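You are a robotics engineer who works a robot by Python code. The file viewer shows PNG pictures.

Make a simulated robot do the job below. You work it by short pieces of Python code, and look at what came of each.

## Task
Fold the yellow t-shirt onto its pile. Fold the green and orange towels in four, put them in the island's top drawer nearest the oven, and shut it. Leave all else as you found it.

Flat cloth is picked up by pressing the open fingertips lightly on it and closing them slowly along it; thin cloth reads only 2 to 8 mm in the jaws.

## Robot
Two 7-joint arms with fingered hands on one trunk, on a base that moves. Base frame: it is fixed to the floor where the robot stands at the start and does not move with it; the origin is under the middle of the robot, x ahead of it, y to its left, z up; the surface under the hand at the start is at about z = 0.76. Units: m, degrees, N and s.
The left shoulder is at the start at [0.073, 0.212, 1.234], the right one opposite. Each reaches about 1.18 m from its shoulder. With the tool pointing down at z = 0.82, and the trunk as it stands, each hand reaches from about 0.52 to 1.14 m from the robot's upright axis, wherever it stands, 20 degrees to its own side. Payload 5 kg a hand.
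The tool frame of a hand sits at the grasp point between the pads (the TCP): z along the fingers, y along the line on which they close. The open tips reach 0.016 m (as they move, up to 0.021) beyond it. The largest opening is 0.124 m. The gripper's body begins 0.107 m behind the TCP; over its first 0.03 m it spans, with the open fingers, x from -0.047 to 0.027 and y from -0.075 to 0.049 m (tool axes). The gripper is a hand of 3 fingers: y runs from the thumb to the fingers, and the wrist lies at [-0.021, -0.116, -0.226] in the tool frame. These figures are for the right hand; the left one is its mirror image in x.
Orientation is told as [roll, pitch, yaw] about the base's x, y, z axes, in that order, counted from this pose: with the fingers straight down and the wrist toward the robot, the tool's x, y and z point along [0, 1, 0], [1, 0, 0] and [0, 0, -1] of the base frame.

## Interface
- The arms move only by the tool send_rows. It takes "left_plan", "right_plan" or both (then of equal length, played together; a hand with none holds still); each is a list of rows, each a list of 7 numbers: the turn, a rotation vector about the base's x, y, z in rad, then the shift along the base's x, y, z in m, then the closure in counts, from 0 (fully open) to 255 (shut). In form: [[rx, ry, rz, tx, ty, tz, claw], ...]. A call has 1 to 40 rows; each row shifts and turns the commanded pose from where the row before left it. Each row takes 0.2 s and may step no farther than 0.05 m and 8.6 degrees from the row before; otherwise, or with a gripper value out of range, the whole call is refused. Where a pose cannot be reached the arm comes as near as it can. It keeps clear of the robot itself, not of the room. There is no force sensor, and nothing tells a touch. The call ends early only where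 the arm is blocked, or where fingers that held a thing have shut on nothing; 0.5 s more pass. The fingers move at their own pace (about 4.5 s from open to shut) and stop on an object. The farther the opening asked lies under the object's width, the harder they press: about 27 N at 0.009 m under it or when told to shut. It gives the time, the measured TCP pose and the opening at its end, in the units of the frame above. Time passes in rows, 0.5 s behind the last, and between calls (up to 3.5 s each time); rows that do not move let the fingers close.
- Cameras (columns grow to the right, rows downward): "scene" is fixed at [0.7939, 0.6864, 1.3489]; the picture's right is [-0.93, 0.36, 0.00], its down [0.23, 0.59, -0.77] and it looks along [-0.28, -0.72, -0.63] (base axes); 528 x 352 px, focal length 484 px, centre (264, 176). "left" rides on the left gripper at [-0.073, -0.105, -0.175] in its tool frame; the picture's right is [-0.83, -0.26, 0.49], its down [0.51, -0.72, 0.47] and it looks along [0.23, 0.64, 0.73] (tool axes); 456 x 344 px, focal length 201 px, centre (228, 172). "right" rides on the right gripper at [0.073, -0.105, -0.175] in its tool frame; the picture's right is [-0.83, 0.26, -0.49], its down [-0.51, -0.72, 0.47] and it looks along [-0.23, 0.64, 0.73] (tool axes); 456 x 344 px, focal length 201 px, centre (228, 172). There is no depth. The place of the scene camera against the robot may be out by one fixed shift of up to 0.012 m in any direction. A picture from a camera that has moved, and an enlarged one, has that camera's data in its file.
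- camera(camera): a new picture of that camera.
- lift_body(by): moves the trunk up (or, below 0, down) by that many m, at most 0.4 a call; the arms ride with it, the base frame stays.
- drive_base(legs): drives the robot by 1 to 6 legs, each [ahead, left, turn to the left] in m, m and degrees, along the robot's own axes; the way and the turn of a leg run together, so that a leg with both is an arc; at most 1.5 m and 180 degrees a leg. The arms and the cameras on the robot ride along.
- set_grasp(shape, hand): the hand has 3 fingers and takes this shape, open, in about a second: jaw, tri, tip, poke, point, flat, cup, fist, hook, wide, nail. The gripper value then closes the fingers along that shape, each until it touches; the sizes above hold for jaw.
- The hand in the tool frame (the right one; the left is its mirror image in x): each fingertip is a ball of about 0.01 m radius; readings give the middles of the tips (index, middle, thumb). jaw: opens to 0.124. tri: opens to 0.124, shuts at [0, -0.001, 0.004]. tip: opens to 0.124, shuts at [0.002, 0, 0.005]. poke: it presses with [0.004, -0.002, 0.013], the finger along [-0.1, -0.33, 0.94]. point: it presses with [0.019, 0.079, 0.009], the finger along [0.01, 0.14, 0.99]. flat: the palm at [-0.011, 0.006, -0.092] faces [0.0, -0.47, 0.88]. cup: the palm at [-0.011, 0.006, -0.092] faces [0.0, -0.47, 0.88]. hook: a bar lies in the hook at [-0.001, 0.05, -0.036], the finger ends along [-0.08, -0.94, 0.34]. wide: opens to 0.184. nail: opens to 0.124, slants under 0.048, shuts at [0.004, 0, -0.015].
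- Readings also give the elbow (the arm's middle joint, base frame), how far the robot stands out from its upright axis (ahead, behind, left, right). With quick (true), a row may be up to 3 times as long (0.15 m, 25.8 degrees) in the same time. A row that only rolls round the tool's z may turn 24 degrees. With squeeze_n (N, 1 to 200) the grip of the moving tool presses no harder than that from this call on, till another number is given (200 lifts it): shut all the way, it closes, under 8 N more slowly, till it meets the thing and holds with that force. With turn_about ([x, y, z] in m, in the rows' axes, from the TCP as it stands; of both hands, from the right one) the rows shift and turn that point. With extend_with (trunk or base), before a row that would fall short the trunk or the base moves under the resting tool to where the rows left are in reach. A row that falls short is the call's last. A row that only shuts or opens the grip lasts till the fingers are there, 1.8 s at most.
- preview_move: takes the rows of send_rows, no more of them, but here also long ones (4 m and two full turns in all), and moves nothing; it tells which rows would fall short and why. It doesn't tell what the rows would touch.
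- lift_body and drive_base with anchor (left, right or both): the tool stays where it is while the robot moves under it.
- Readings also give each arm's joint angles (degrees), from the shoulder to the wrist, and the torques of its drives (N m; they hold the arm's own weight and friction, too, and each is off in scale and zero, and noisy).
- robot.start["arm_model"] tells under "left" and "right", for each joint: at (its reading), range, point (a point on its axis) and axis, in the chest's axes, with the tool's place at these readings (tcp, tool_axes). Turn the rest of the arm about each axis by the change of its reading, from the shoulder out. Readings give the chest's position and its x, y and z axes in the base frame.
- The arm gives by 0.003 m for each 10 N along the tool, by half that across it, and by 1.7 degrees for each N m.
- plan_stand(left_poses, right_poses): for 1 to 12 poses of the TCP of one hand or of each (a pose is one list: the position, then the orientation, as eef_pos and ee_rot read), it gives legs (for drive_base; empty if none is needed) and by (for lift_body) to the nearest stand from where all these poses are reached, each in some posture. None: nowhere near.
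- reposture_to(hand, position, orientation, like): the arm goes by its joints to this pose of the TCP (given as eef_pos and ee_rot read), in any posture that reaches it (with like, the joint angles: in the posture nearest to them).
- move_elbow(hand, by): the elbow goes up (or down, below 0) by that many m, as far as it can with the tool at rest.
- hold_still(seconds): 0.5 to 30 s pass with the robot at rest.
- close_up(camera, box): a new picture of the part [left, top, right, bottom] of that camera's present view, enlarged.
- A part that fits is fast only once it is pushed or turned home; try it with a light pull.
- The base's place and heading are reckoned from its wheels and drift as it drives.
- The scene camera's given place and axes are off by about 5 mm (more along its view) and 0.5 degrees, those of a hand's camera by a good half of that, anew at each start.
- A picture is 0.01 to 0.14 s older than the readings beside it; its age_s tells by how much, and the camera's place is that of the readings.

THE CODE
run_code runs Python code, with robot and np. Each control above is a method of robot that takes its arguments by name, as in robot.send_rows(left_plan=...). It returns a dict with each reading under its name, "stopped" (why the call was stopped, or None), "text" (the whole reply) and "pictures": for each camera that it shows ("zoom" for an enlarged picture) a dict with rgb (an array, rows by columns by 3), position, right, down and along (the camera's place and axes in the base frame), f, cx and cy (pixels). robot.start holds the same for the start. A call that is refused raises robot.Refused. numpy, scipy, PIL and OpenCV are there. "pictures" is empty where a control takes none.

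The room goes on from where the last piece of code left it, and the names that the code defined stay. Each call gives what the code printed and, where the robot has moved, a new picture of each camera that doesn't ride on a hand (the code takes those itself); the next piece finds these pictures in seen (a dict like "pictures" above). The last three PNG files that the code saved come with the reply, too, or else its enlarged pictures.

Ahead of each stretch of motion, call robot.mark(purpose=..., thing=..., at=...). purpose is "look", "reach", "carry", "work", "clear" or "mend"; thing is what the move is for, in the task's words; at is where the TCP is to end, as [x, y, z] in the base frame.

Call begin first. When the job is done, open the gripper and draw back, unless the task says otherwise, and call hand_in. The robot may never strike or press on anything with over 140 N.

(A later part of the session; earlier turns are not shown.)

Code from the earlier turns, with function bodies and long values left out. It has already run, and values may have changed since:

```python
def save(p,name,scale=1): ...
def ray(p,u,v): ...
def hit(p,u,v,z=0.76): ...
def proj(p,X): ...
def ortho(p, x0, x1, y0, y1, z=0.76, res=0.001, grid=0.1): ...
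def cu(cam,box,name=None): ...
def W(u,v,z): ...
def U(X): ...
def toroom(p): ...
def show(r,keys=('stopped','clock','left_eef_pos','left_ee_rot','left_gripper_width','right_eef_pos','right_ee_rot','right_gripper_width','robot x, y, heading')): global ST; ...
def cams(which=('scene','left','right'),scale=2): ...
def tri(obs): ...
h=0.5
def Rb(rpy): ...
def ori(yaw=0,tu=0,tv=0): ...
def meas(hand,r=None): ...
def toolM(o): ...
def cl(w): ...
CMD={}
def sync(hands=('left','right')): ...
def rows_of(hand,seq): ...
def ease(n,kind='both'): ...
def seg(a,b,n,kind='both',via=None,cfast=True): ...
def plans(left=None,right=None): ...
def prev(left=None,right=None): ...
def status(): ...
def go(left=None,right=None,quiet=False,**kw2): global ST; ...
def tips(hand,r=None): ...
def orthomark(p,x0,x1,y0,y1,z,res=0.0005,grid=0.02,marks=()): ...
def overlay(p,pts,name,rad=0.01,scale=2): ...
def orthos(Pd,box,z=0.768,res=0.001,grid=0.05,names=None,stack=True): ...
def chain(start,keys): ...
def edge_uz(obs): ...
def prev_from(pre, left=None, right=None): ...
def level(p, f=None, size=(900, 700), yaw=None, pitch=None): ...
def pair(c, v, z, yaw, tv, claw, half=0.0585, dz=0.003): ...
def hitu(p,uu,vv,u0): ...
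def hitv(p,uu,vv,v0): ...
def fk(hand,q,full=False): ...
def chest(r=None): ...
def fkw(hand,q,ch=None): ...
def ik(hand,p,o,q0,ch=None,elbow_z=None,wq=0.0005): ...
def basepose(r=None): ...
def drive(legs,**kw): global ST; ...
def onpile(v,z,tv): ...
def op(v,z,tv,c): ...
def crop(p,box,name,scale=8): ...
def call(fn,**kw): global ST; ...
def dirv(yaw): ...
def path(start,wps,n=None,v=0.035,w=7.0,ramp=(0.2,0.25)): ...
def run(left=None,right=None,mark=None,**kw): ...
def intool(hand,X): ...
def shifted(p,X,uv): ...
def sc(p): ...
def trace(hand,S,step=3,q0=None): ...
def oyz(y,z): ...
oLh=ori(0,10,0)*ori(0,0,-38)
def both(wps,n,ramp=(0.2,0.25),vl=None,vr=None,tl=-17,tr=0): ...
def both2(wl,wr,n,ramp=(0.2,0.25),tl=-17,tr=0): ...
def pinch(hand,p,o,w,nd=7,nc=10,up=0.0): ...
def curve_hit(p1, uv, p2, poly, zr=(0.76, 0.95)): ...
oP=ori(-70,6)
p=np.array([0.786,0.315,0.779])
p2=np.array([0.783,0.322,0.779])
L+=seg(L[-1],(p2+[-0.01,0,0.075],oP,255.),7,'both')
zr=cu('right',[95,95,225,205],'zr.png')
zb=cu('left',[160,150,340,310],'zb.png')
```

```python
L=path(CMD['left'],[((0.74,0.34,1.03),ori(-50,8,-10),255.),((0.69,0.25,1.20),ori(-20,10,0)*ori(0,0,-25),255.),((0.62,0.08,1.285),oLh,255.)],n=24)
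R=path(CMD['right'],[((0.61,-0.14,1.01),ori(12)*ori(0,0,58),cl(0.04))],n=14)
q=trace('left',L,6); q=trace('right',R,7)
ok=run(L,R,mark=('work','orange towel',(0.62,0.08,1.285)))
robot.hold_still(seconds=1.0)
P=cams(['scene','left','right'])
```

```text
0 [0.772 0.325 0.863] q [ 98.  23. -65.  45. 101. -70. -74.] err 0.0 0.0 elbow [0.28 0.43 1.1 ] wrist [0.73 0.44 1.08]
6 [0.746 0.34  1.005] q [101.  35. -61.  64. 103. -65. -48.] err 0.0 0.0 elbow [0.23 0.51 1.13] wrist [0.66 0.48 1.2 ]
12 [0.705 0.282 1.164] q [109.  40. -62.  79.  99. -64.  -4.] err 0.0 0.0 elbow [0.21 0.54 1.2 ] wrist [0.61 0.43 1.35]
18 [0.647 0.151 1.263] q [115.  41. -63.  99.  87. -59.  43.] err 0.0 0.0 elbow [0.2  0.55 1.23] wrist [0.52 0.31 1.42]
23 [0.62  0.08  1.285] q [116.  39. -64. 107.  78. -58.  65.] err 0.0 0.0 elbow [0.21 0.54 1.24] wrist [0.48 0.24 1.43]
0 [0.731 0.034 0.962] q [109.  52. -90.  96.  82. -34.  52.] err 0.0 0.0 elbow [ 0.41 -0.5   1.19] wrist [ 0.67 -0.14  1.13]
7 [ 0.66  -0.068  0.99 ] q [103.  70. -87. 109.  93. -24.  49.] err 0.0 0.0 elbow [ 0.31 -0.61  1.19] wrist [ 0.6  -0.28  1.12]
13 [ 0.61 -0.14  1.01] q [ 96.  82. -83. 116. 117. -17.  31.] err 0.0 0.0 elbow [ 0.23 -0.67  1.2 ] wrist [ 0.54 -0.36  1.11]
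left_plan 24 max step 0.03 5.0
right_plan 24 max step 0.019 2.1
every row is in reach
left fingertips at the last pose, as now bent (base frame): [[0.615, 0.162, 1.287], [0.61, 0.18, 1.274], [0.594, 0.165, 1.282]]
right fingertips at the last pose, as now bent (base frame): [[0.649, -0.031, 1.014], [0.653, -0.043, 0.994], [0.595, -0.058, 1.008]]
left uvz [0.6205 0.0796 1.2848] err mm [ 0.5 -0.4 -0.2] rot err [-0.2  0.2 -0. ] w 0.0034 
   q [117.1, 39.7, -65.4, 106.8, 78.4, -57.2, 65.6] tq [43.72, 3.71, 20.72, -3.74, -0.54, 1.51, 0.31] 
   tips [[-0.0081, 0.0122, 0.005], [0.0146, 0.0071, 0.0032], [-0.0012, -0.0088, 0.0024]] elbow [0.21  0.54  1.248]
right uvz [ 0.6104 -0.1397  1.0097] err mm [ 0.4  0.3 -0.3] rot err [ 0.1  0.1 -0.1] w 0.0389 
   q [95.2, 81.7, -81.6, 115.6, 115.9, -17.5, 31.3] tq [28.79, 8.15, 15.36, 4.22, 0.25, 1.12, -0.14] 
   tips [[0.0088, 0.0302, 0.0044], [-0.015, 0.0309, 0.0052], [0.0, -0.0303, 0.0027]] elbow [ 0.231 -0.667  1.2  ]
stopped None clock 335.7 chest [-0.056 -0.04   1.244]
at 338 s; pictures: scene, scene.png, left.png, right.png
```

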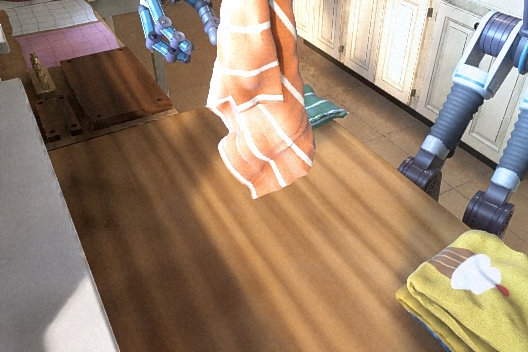

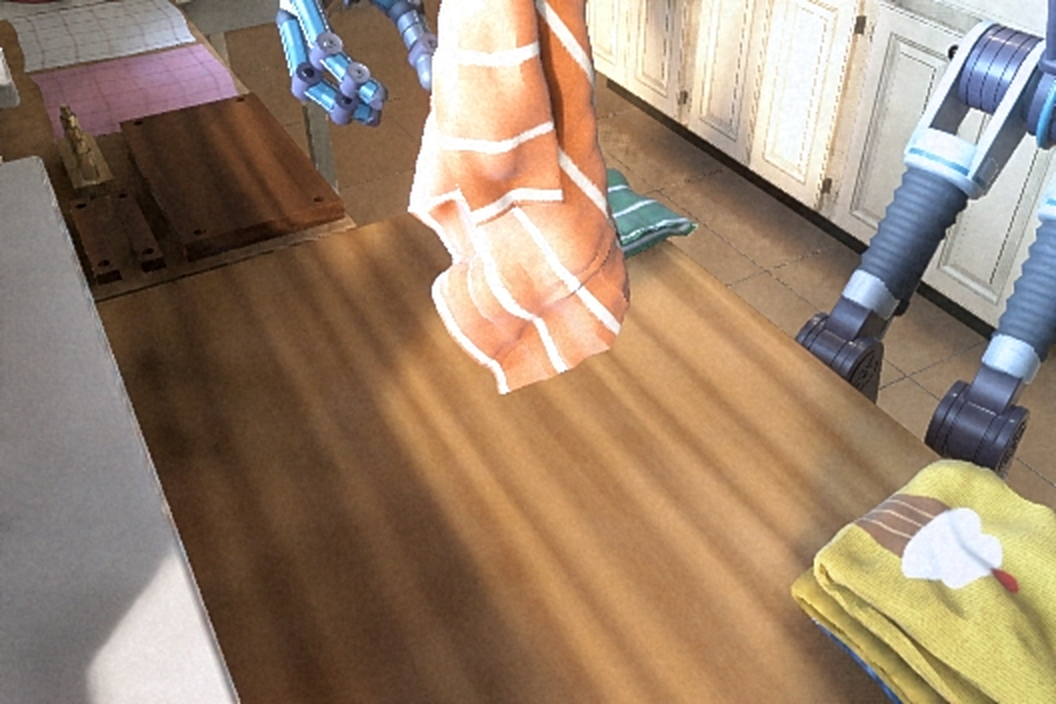

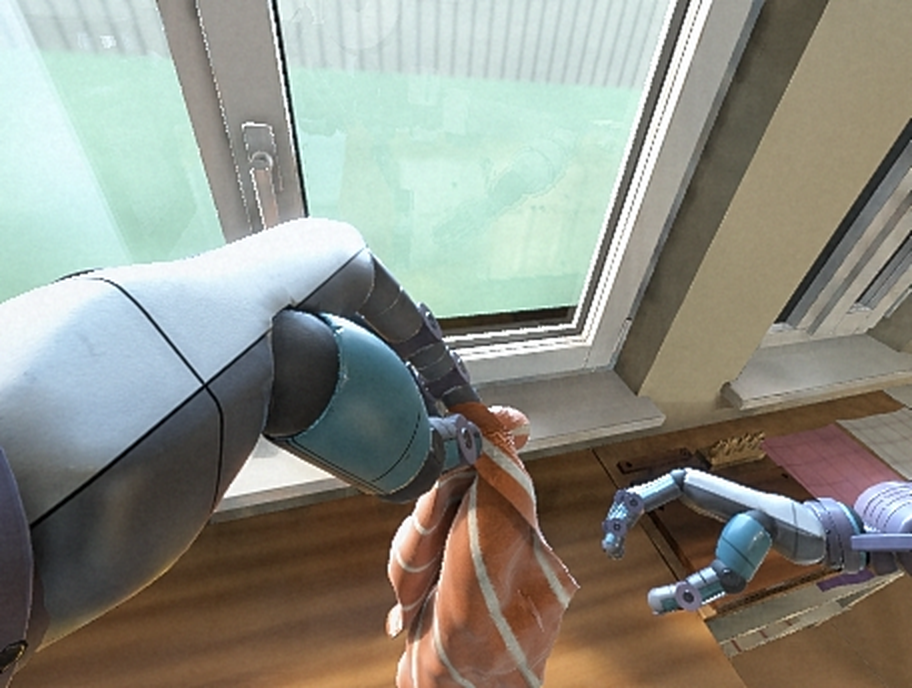

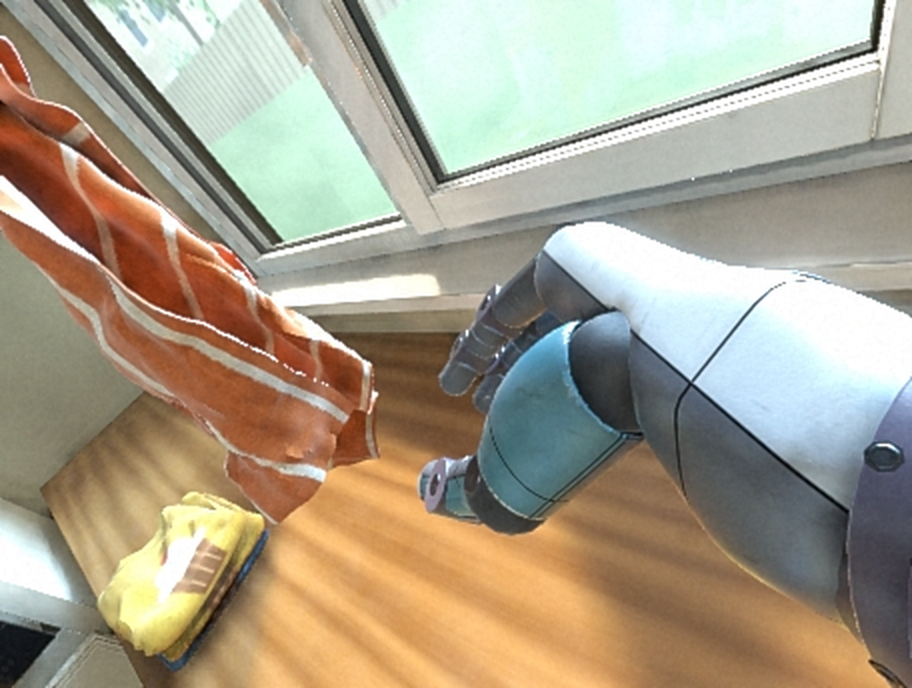

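```python
za=cu('scene',[180,0,340,210],'za.png'); save(za,'za.png',2)
zb=cu('left',[170,180,310,344],'zb.png'); save(zb,'zb.png',2)
zr=cu('right',[0,10,230,280],'zr.png'); save(zr,'zr.png',2)
ZA=sc(toroom(za)); ZB=toroom(zb); ZR=toroom(zr)
```

```text
at 339 s; pictures: za.png, zb.png, zr.png
```

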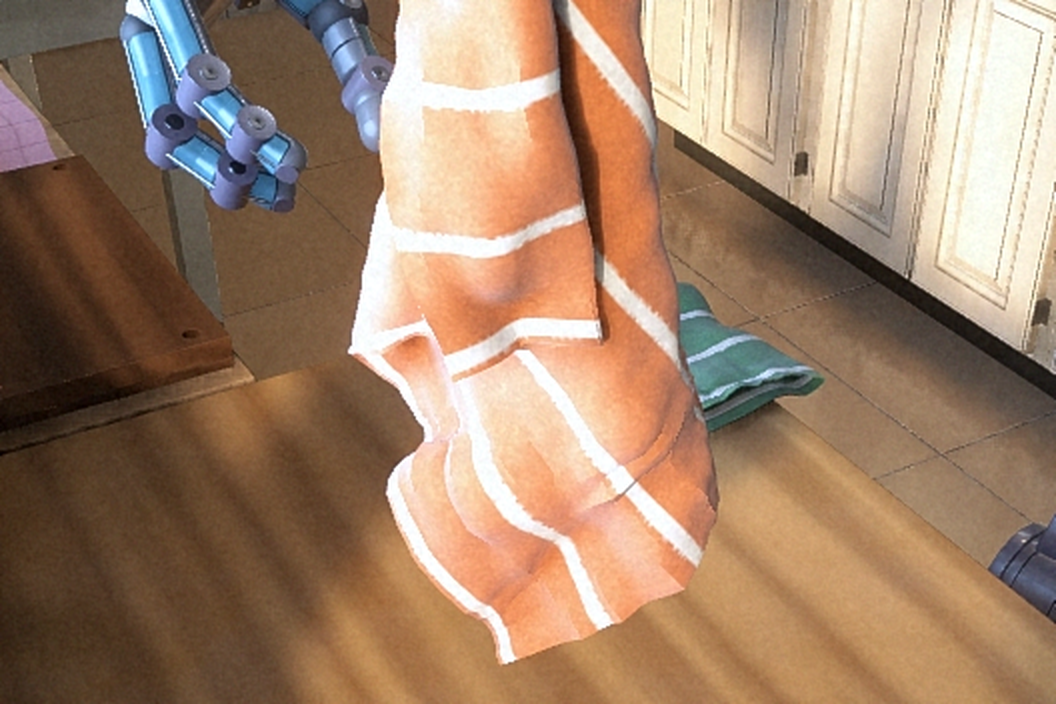

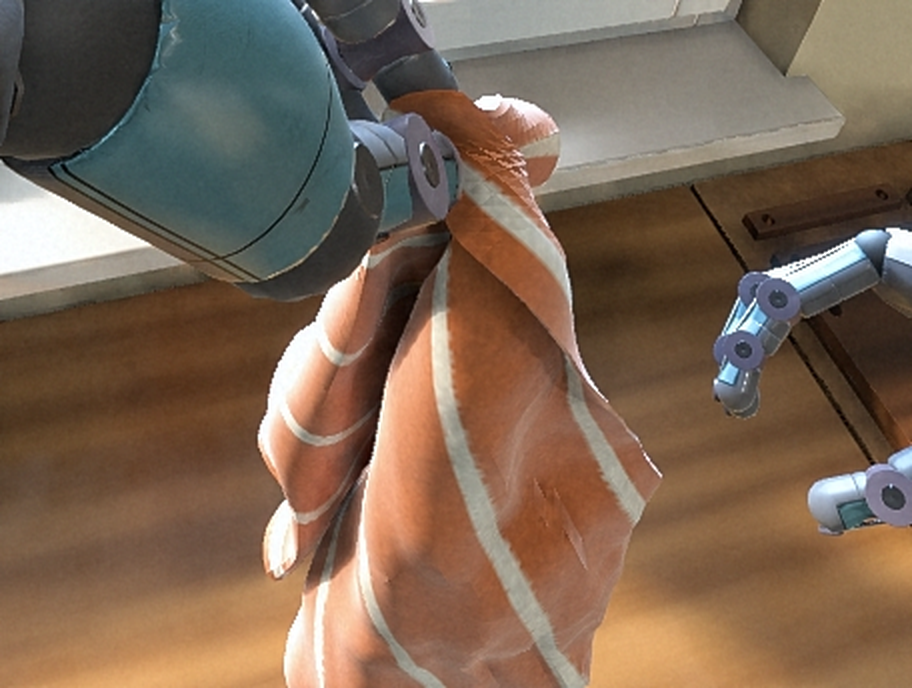

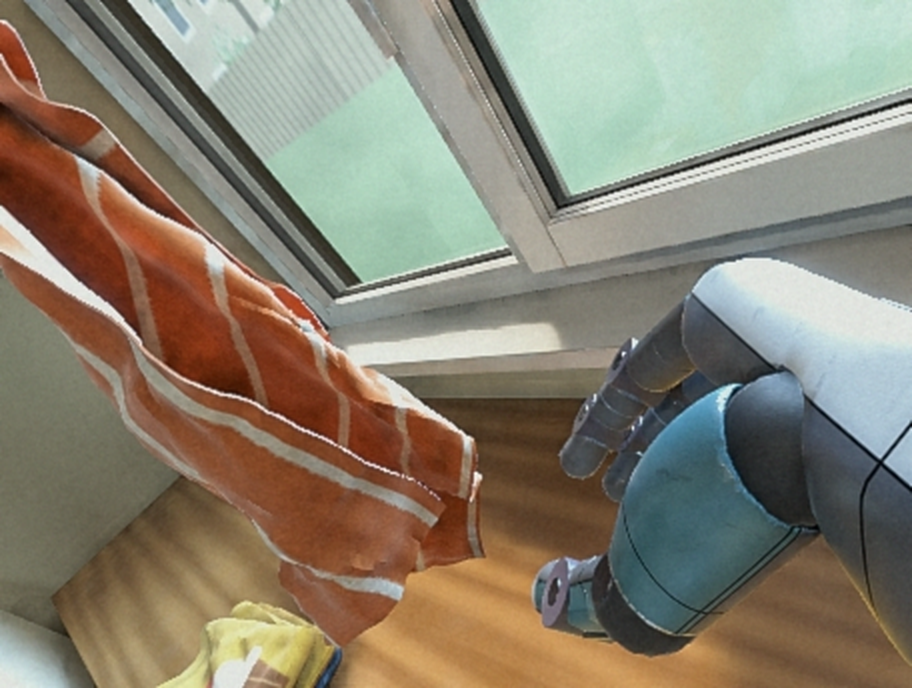

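```python
print('B',tri([(ZB,662*h,475*h),(ZR,442*h,500*h)]))
print('B stripe',tri([(ZB,640*h,520*h),(ZR,434*h,522*h)]))
print('2nd stripe',tri([(ZB,582*h,680*h),(ZR,402*h,595*h)]))
print('D',tri([(ZA,505*h,663*h),(ZR,483*h,556*h)]))
for nm,a in [('C',(601,340)),('s7',(598,328)),('s6',(583,213)),('s5',(558,82))]:
    for b in [(272,578),(296,520),(365,475),(375,415),(360,352)]:
        X,e=tri([(ZA,a[0]*h,a[1]*h),(ZB,b[0]*h,b[1]*h)]); print(nm,b,X.round(3),e)
print('lobe',tri([(ZA,350*h,350*h),(ZR,473*h,440*h)]),tri([(ZA,428*h,322*h),(ZR,372*h,370*h)]))
```

```text
B (array([ 0.60505401, -0.06602663,  1.02506179]), [[1.7, 6.5], [2.2, -5.2]])
B stripe (array([ 0.59657726, -0.05266964,  1.0113935 ]), [[1.1, 3.8], [1.3, -2.8]])
2nd stripe (array([ 0.56136804, -0.01251235,  0.97125762]), [[-0.9, -3.0], [-1.0, 1.8]])
D (array([0.63894535, 0.07896658, 0.8515438 ]), [[0.5, -0.0], [0.2, -0.2]])
C (272, 578) [0.615 0.117 1.032] [[1.0, 0.4], [0.5, -1.1]]
C (296, 520) [0.624 0.111 1.036] [[-12.6, -4.9], [-6.1, 12.8]]
C (365, 475) [0.624 0.087 1.032] [[-28.4, -13.5], [-13.7, 28.8]]
C (375, 415) [0.635 0.087 1.042] [[-41.1, -22.6], [-20.5, 40.2]]
C (360, 352) [0.649 0.097 1.059] [[-52.5, -32.1], [-27.2, 48.9]]
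s7 (272, 578) [0.615 0.116 1.037] [[2.6, 0.9], [1.2, -2.8]]
s7 (296, 520) [0.623 0.11  1.04 ] [[-11.0, -4.2], [-5.3, 11.3]]
s7 (365, 475) [0.624 0.087 1.036] [[-26.8, -12.7], [-12.8, 27.3]]
s7 (375, 415) [0.634 0.086 1.046] [[-39.5, -21.6], [-19.6, 38.8]]
s7 (360, 352) [0.649 0.096 1.062] [[-50.8, -31.0], [-26.1, 47.6]]
s6 (272, 578) [0.61  0.112 1.077] [[14.6, 4.7], [6.8, -16.5]]
s6 (296, 520) [0.617 0.106 1.08 ] [[1.6, 0.6], [0.7, -1.7]]
s6 (365, 475) [0.617 0.084 1.076] [[-13.7, -6.3], [-6.3, 14.8]]
s6 (375, 415) [0.627 0.083 1.083] [[-26.1, -13.8], [-12.4, 27.2]]
s6 (360, 352) [0.641 0.091 1.096] [[-37.1, -22.1], [-18.3, 37.0]]
s5 (272, 578) [0.606 0.108 1.12 ] [[30.2, 9.5], [13.7, -36.2]]
s5 (296, 520) [0.613 0.102 1.121] [[17.7, 6.6], [7.9, -20.4]]
s5 (365, 475) [0.613 0.082 1.118] [[3.0, 1.4], [1.3, -3.4]]
s5 (375, 415) [0.622 0.08  1.123] [[-9.1, -4.7], [-4.1, 10.1]]
s5 (360, 352) [0.634 0.087 1.133] [[-19.9, -11.6], [-9.2, 21.1]]
lobe (array([0.66874893, 0.00137638, 0.98345847]), [[2.2, 0.1], [1.0, -1.0]]) (array([0.67582829, 0.079433  , 1.03805481]), [[-7.8, 0.6], [-3.4, 2.6]])
at 339 s; pictures: none, as the robot has not moved
```

```python
zr=cu('right',[110,150,210,250],'zr.png'); save(zr,'zr.png',2); ZR2=toroom(zr)
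zb=cu('left',[240,250,310,330],'zb.png'); save(zb,'zb.png',2); ZB2=toroom(zb)
le=[(442,500),(380,467),(300,427),(230,395),(160,365),(130,320)]
for uv in [(640,440),(605,400),(572,350)]: print('long edge',curve_hit(ZB,uv,ZR,le,(0.95,1.25)))
se=[(442,500),(434,522),(420,545),(414,572),(402,595)]
for uv in [(640,520),(620,570),(600,620)]: print('short edge',curve_hit(ZB,uv,ZR,se,(0.9,1.1)))
```

```text
long edge (array([ 0.5857, -0.0067,  1.15  ]), np.float64(0.2))
long edge (array([0.5988, 0.0016, 1.156 ]), np.float64(14.9))
long edge (array([0.6147, 0.0085, 1.164 ]), np.float64(33.9))
short edge (array([ 0.5994, -0.0528,  1.0125]), np.float64(0.2))
short edge (array([ 0.5865, -0.0386,  1.    ]), np.float64(0.1))
short edge (array([ 0.5748, -0.0262,  0.984 ]), np.float64(0.1))
at 339 s; pictures: zr.png, zb.png
```

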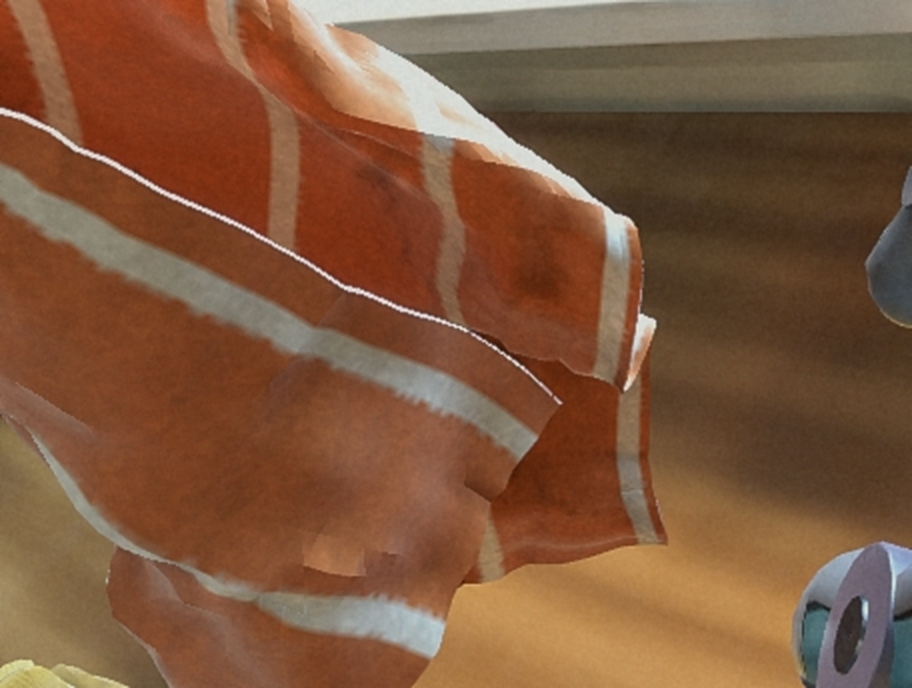

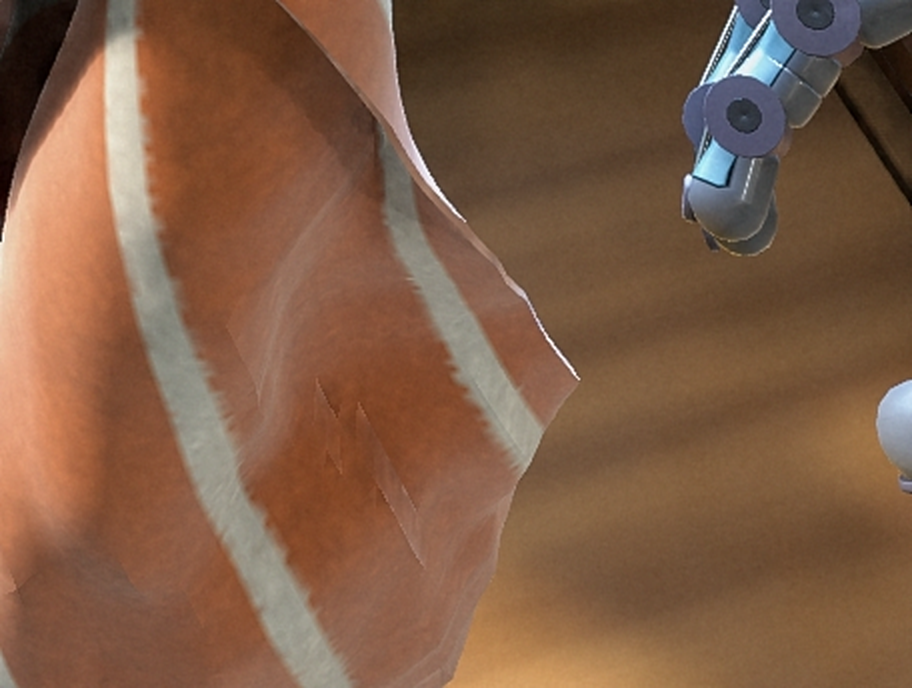

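```python
Bc=tri([(ZB2,579*h,379*h),(ZR2,561*h,403*h)]); print(Bc)
oB=ori(26)*ori(0,0,62); MB=toolM(oB)
G=Bc[0]+0.017*(np.array([-0.12,0.43,0.9])+np.array([-0.44,0.66,-0.61]))-0.003*MB[:,2]; print(G)
R=path(CMD['right'],[(G-0.045*MB[:,2],oB,cl(0.04)),(G,oB,cl(0.04))],n=9)
R+=[(G,oB,255.)]*2
ok=run(None,R,mark=('reach','orange towel',G))
zr=cu('right',[140,130,300,290],'zr.png'); save(zr,'zr.png',2)
zb=cu('left',[200,220,340,344],'zb.png'); save(zb,'zb.png',2)
```

```text
(array([ 0.60435029, -0.06715725,  1.0217057 ]), [[3.8, 13.7], [6.2, -14.6]])
[ 0.59599147 -0.05100801  1.02804411]
right_plan 11 max step 0.016 3.3
every row is in reach
right fingertips at the last pose, as now bent (base frame): [[0.617, 0.06, 1.033], [0.623, 0.051, 1.012], [0.571, 0.021, 1.026]]
left uvz [0.6206 0.0799 1.2845] err mm [ 0.6 -0.1 -0.5] rot err [-0.2  0.2 -0.1] w 0.0034 
   q [117.1, 39.7, -65.4, 106.8, 78.4, -57.2, 65.4] tq [43.63, 3.92, 20.97, -3.4, -0.57, 1.59, 0.35] 
   tips [[-0.0081, 0.0122, 0.005], [0.0146, 0.0071, 0.0032], [-0.0012, -0.0088, 0.0024]] elbow [0.21  0.54  1.247]
right uvz [ 0.5966 -0.0503  1.0276] err mm [ 0.6  0.7 -0.4] rot err [-0.1  0.  -0.1] w 0.0 
   q [93.9, 71.4, -76.9, 110.7, 129.9, -26.2, 16.8] tq [35.3, 7.08, 16.23, 4.7, 0.96, 0.95, -0.05] 
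   tips [[0.0093, 0.0049, 0.0047], [-0.0147, 0.0022, 0.0038], [-0.0005, -0.0074, 0.0033]] elbow [ 0.297 -0.623  1.168]
stopped None clock 343.2 chest [-0.056 -0.04   1.245]
at 343 s; pictures: scene, zr.png, zb.png
```

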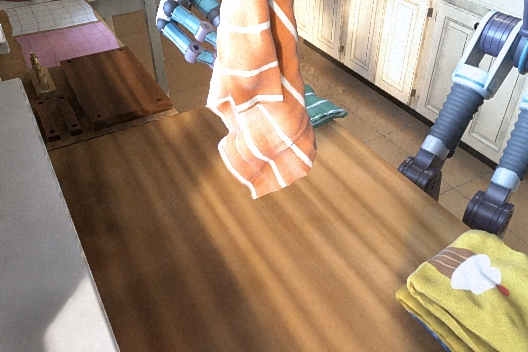

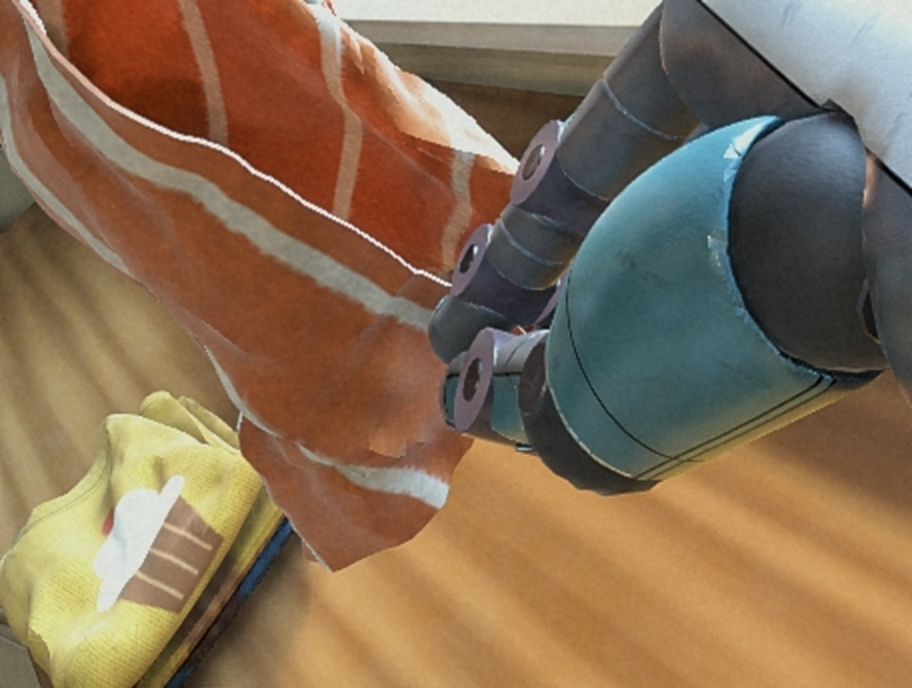

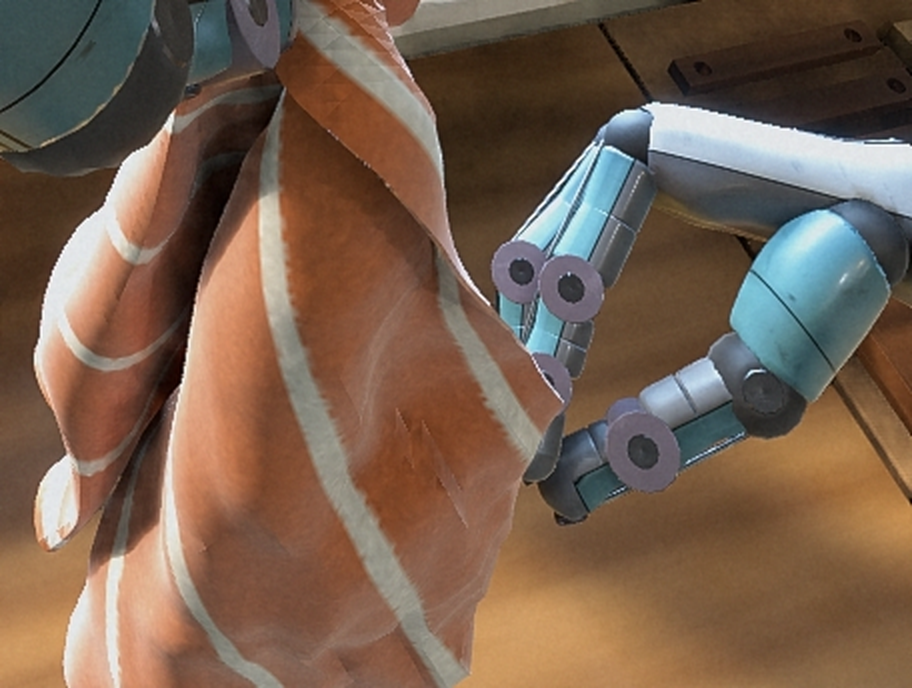

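```python
ZR3=toroom(zr); ZB3=toroom(zb)
print('s2 end',tri([(ZR2,442*h,640*h),(ZR3,447*h,495*h)]))
print('kink',tri([(ZR2,348*h,288*h),(ZR3,420*h,270*h)]),tri([(ZR2,348*h,288*h),(ZR3,345*h,225*h)]))
print('kink2',tri([(ZR2,78*h,150*h),(ZR3,240*h,158*h)]),tri([(ZR2,20*h,112*h),(ZR3,218*h,145*h)]))
print('low',tri([(ZR,343*h,645*h),(ZR3,333*h,572*h)]))
print('notch',tri([(ZR2,112*h,550*h),(ZR3,240*h,418*h)]))
za=cu('scene',[150,0,340,210],'za.png'); save(za,'za.png',2); ZA=sc(toroom(za))
P=cams(['left','right'])
```

```text
s2 end (array([0.56761606, 0.00551595, 0.957593  ]), [[2.3, -1.9], [-1.5, 1.0]])
kink (array([ 0.60435621, -0.01907624,  1.04163487]), [[3.0, -2.6], [-2.1, 1.7]]) (array([0.64976783, 0.16678095, 0.95472311]), [[-11.4, 3.3], [7.0, -1.5]])
kink2 (array([0.60085494, 0.02576092, 1.08156176]), [[0.1, -0.1], [-0.1, 0.0]]) (array([ 0.59199931, -0.00814524,  1.10176462]), [[1.7, -0.8], [-1.2, 0.5]])
low (array([0.52814925, 0.02503458, 0.95882971]), [[-0.2, 0.1], [0.2, -0.1]])
notch (array([0.54749996, 0.03726138, 1.01758436]), [[-1.2, 0.5], [0.7, -0.3]])
at 343 s; pictures: za.png, left.png, right.png
```

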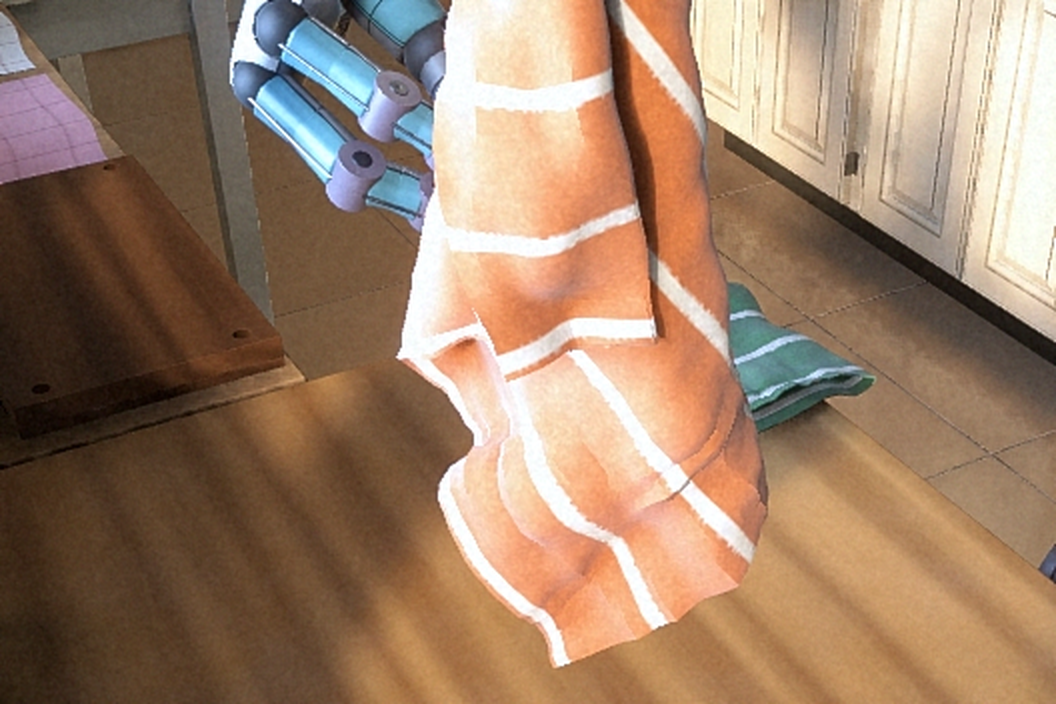

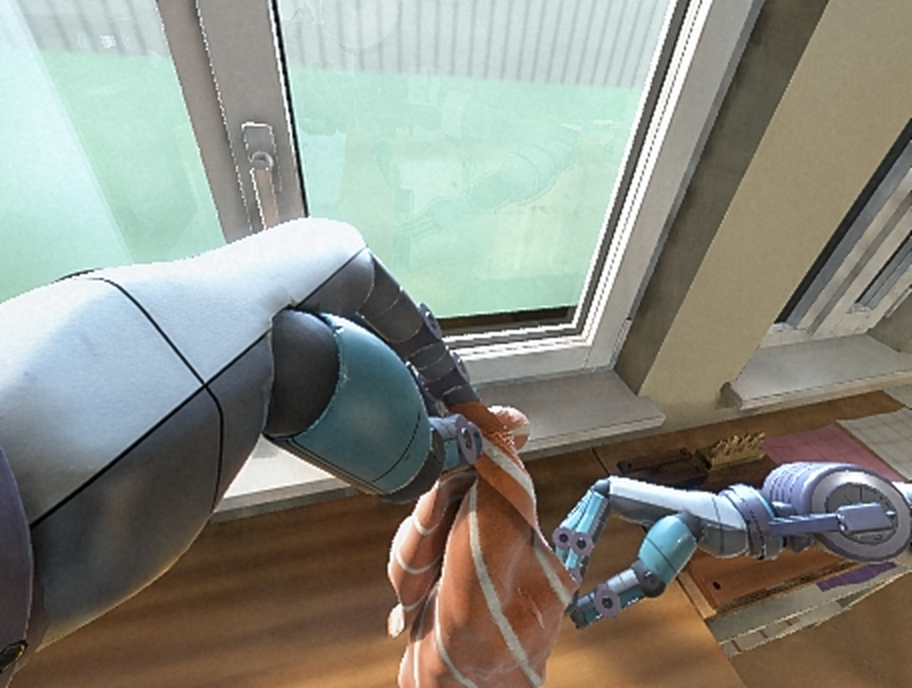

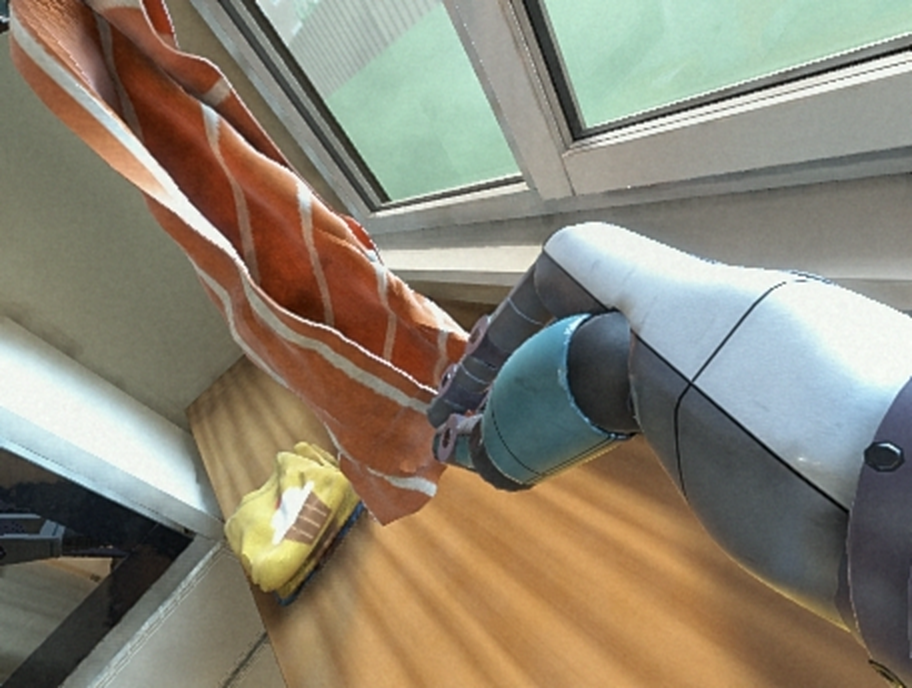

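```python
d=ray(ZR2,561*h,403*h); o=ZR2['position']
for v in (-0.05,-0.04,-0.03,-0.02,-0.01): X=o+d*(v-o[1])/d[1]; print(X.round(3),np.linalg.norm(X-[0.5676,0.0055,0.9576]).round(3),np.linalg.norm(X-[0.604,-0.019,1.0416]).round(3))
R=path(CMD['right'],[((0.612,-0.075,1.018),oB,cl(0.044)),((0.645,-0.078,1.0),oB,cl(0.044))],n=8)
ok=run(None,R,mark=('mend','orange towel',(0.62,-0.02,1.0)))
zr=cu('right',[140,140,280,280],'zr.png'); save(zr,'zr.png',2); ZR4=toroom(zr)
```

```text
[ 0.605 -0.05   1.008] 0.084 0.046
[ 0.608 -0.04   1.001] 0.075 0.046
[ 0.612 -0.03   0.994] 0.067 0.05
[ 0.615 -0.02   0.986] 0.061 0.056
[ 0.618 -0.01   0.979] 0.057 0.065
right_plan 8 max step 0.011 0.0
every row is in reach
right fingertips at the last pose, as now bent (base frame): [[0.65, 0.027, 1.005], [0.655, 0.016, 0.984], [0.641, 0.013, 0.998]]
left uvz [0.6205 0.08   1.2847] err mm [ 0.5 -0.  -0.3] rot err [-0.2  0.2 -0.1] w 0.0034 
   q [117.0, 39.7, -65.4, 106.8, 78.4, -57.2, 65.4] tq [43.19, 3.95, 21.11, -3.47, -0.57, 1.68, 0.34] 
   tips [[-0.0081, 0.0122, 0.005], [0.0146, 0.0071, 0.0032], [-0.0012, -0.0088, 0.0024]] elbow [0.21  0.54  1.248]
right uvz [ 0.6457 -0.0777  0.9995] err mm [ 0.7  0.3 -0.5] rot err [-0.1  0.  -0.1] w 0.0432 
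   q [90.1, 68.7, -73.8, 101.2, 137.4, -31.4, 6.1] tq [36.72, 8.19, 17.12, 5.92, 1.3, 0.77, -0.1] 
   tips [[0.0087, 0.0309, 0.0053], [-0.0153, 0.0308, 0.005], [0.0005, -0.0332, 0.0039]] elbow [ 0.308 -0.611  1.15 ]
stopped None clock 345.5 chest [-0.056 -0.04   1.245]
at 345 s; pictures: scene, zr.png
```

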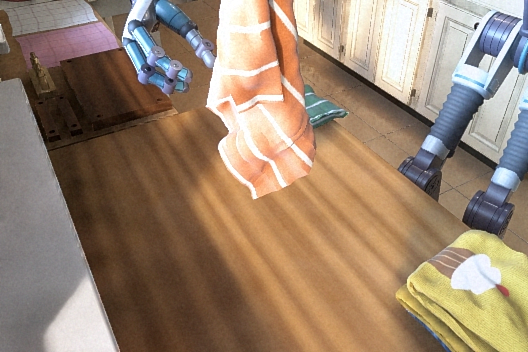

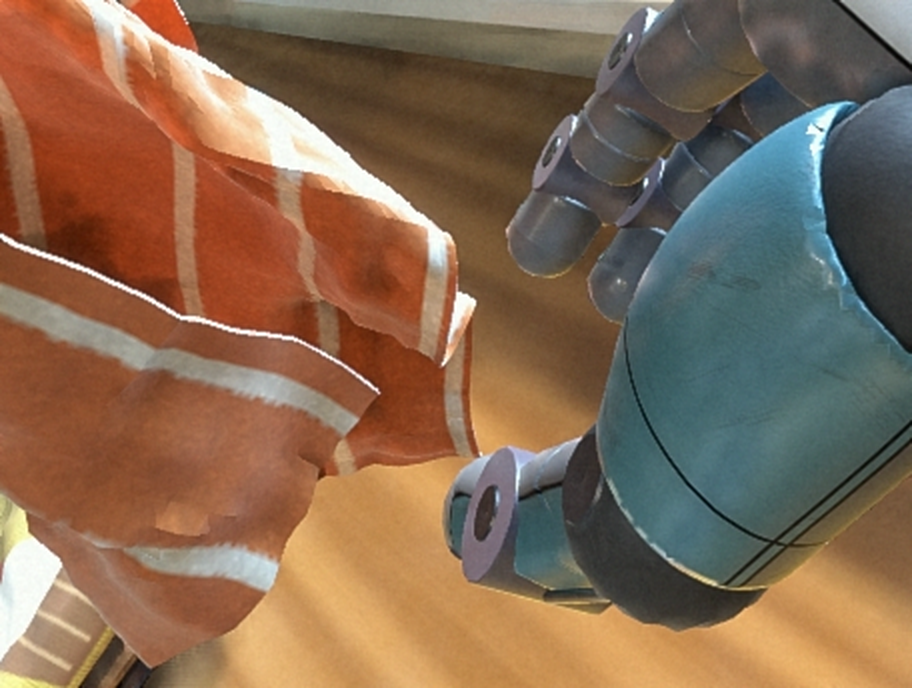

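```python
Bc=tri([(ZR2,561*h,403*h),(ZR4,380*h,392*h)]); print('B',Bc)
b1=tri([(ZR2,470*h,330*h),(ZR4,295*h,339*h)]); print('edge',b1)
b2=tri([(ZR2,348*h,288*h),(ZR4,183*h,317*h)]); print('kink',b2)
b3=tri([(ZR2,532*h,445*h),(ZR4,352*h,427*h)]); print('stripe end',b3)
b4=tri([(ZR2,492*h,498*h),(ZR4,322*h,467*h)]); print('short',b4)
print('s2',tri([(ZR2,442*h,640*h),(ZR4,275*h,577*h),(ZR3,447*h,495*h)]))
print('other lobe',tri([(ZR2,625*h,390*h),(ZR4,443*h,366*h)]),tri([(ZR2,630*h,220*h),(ZR4,452*h,238*h)]))
```

```text
B (array([0.62502498, 0.01028153, 0.96489956]), [[-0.6, -0.3], [0.4, 0.3]])
edge (array([0.61975129, 0.00177112, 1.00353939]), [[-1.8, -1.1], [1.3, 1.0]])
kink (array([ 0.60608667, -0.00758789,  1.03687357]), [[-1.2, -0.9], [0.9, 0.8]])
stripe end (array([0.61243865, 0.008921  , 0.96588629]), [[-0.5, -0.3], [0.4, 0.3]])
short (array([0.59876135, 0.01443035, 0.96194035]), [[0.8, 0.4], [-0.6, -0.4]])
s2 (array([0.56823678, 0.00977634, 0.95370189]), [[3.3, -1.3], [-0.7, 0.5], [-1.6, 0.2]])
other lobe (array([0.6467438 , 0.03098233, 0.93513433]), [[-1.1, -0.5], [0.8, 0.5]]) (array([0.6739333 , 0.01538124, 0.97648196]), [[-1.0, -0.5], [0.7, 0.5]])
at 345 s; pictures: none, as the robot has not moved
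```

```python
oLr=ori(78)*ori(0,10,0)*ori(0,0,-38)
L=path(CMD['left'],[((0.70,0.09,1.275),oLr,255.)],n=20)
oRw=ori(-22)*ori(0,0,62)
R=path(CMD['right'],[((0.62,-0.12,1.02),ori(5)*ori(0,0,62),cl(0.034)),((0.605,-0.075,1.035),oRw,cl(0.034))],n=20)
q=trace('left',L,7); q=trace('right',R,7)
ok=run(L,R,mark=('mend','orange towel',(0.605,-0.075,1.035)))
robot.hold_still(seconds=1.5)
P=cams(['scene','left','right'])
```

```text
0 [0.622 0.08  1.285] q [117.  40. -66. 107.  76. -58.  68.] err 0.0 0.0 elbow [0.21 0.54 1.25] wrist [0.47 0.23 1.43]
7 [0.652 0.084 1.281] q [121.  34. -70. 112.  51. -77. 103.] err 0.0 0.0 elbow [0.24 0.51 1.27] wrist [0.45 0.15 1.42]
14 [0.685 0.088 1.277] q [ 125.   21.  -77.  104.   40. -105.  128.] err 0.0 0.0 elbow [0.31 0.42 1.31] wrist [0.48 0.03 1.42]
19 [0.7   0.09  1.275] q [ 127.   15.  -79.   97.   40. -115.  136.] err 0.0 0.0 elbow [0.33 0.37 1.32] wrist [ 0.52 -0.02  1.42]
0 [ 0.644 -0.082  1.001] q [ 90.  70. -74. 102. 137. -30.   7.] err 0.0 0.0 elbow [ 0.3  -0.61  1.15] wrist [ 0.63 -0.32  1.09]
7 [ 0.622 -0.12   1.018] q [101.  80. -89. 117. 102. -11.  50.] err 0.0001 0.0 elbow [ 0.24 -0.66  1.2 ] wrist [ 0.53 -0.34  1.11]
14 [ 0.608 -0.101  1.031] q [ 78.  79. -65. 131.  19. -33. 137.] err 0.0 0.0 elbow [ 0.23 -0.66  1.17] wrist [ 0.45 -0.28  1.12]
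19 [ 0.605 -0.075  1.035] q [ 77.  74. -64. 135.  12. -50. 144.] err 0.0 0.0 elbow [ 0.26 -0.64  1.14] wrist [ 0.42 -0.23  1.12]
left_plan 20 max step 0.005 4.7
right_plan 20 max step 0.009 2.9
every row is in reach
left fingertips at the last pose, as now bent (base frame): [[0.69, 0.201, 1.278], [0.671, 0.2, 1.264], [0.681, 0.181, 1.272]]
right fingertips at the last pose, as now bent (base frame): [[0.642, 0.014, 1.04], [0.639, 0.004, 1.019], [0.578, 0.025, 1.033]]
left uvz [0.7    0.0895 1.2753] err mm [ 0.  -0.5  0.3] rot err [-0.  -0.2  0.2] w 0.0015 
   q [133.6, 15.4, -87.3, 96.9, 47.5, -110.3, 141.8] tq [45.81, 5.66, 19.74, -6.01, -1.79, -0.3, 0.3] 
   tips [[-0.0107, 0.0117, 0.0059], [0.0149, 0.0067, 0.0031], [-0.0012, -0.0076, 0.0024]] elbow [0.319 0.375 1.368]
right uvz [ 0.6056 -0.0751  1.0349] err mm [ 0.6 -0.1 -0.1] rot err [-0.1 -0.1 -0. ] w 0.0325 
   q [86.2, 74.6, -73.4, 134.9, 10.7, -49.0, 147.5] tq [27.67, 8.8, 13.68, 7.09, -1.88, 0.58, -0.11] 
   tips [[0.0089, 0.0269, 0.0051], [-0.015, 0.0279, 0.004], [-0.0003, -0.0268, 0.0036]] elbow [ 0.269 -0.641  1.161]
stopped None clock 350.0 chest [-0.056 -0.04   1.245]
at 352 s; pictures: scene, scene.png, left.png, right.png
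```

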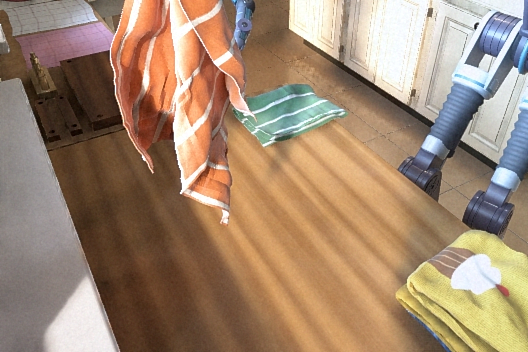

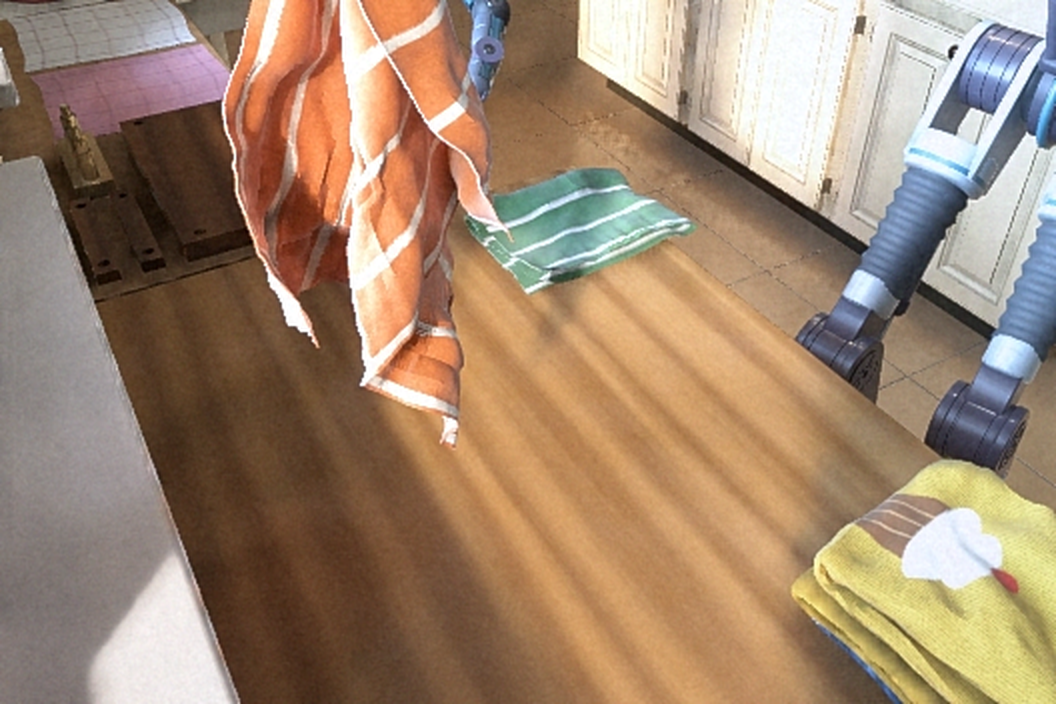

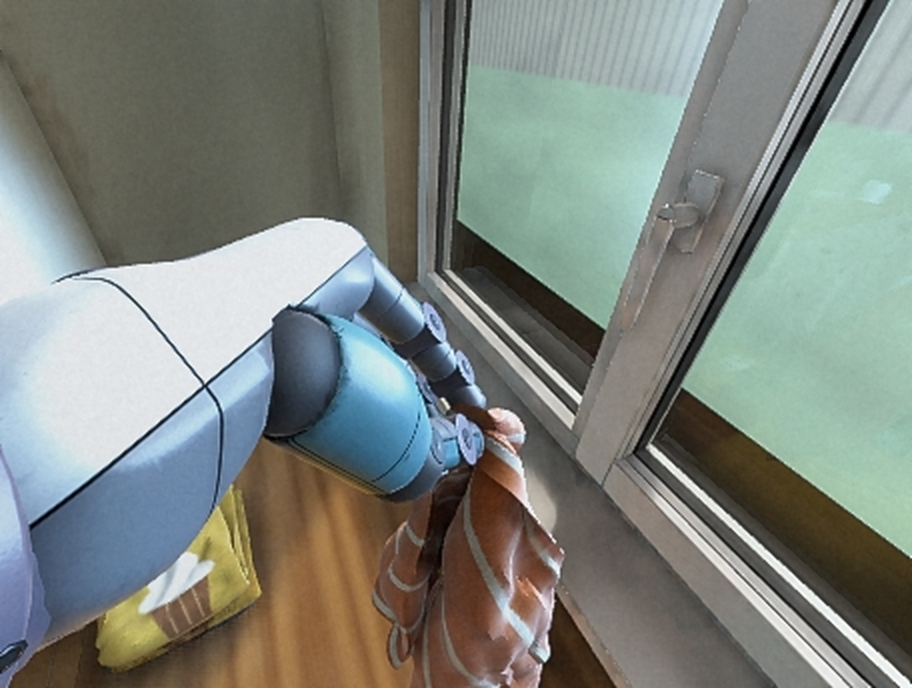

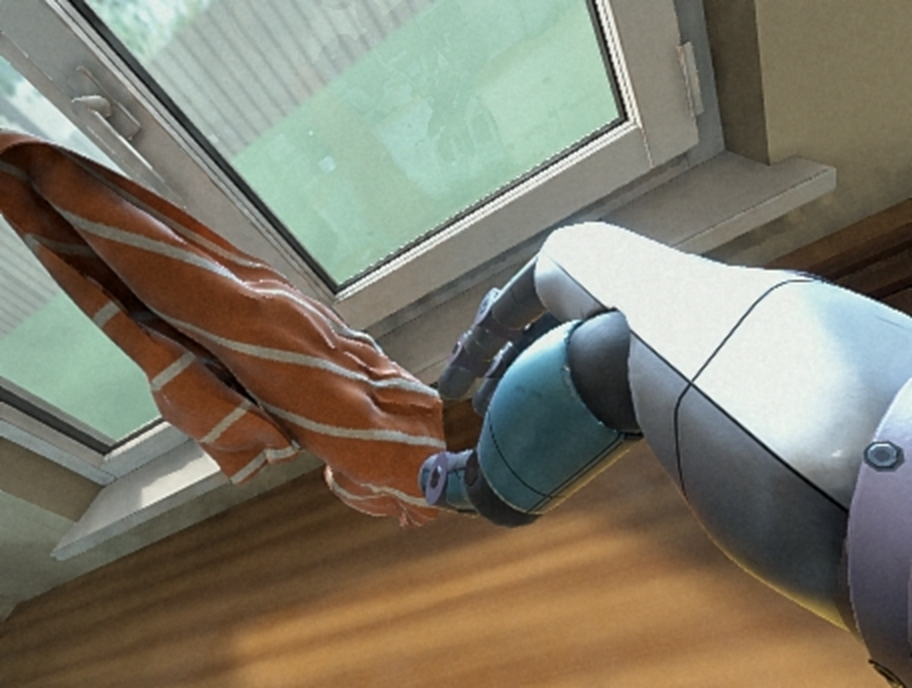

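```python
za=cu('scene',[160,0,290,140],'za.png'); save(za,'za.png',2)
zb=cu('left',[170,230,260,344],'zb.png'); save(zb,'zb.png',2)
zr=cu('right',[30,130,190,270],'zr.png'); save(zr,'zr.png',2)
ZA=sc(toroom(za)); ZB=toroom(zb); ZR=toroom(zr)
```

```text
at 352 s; pictures: za.png, zb.png, zr.png
```

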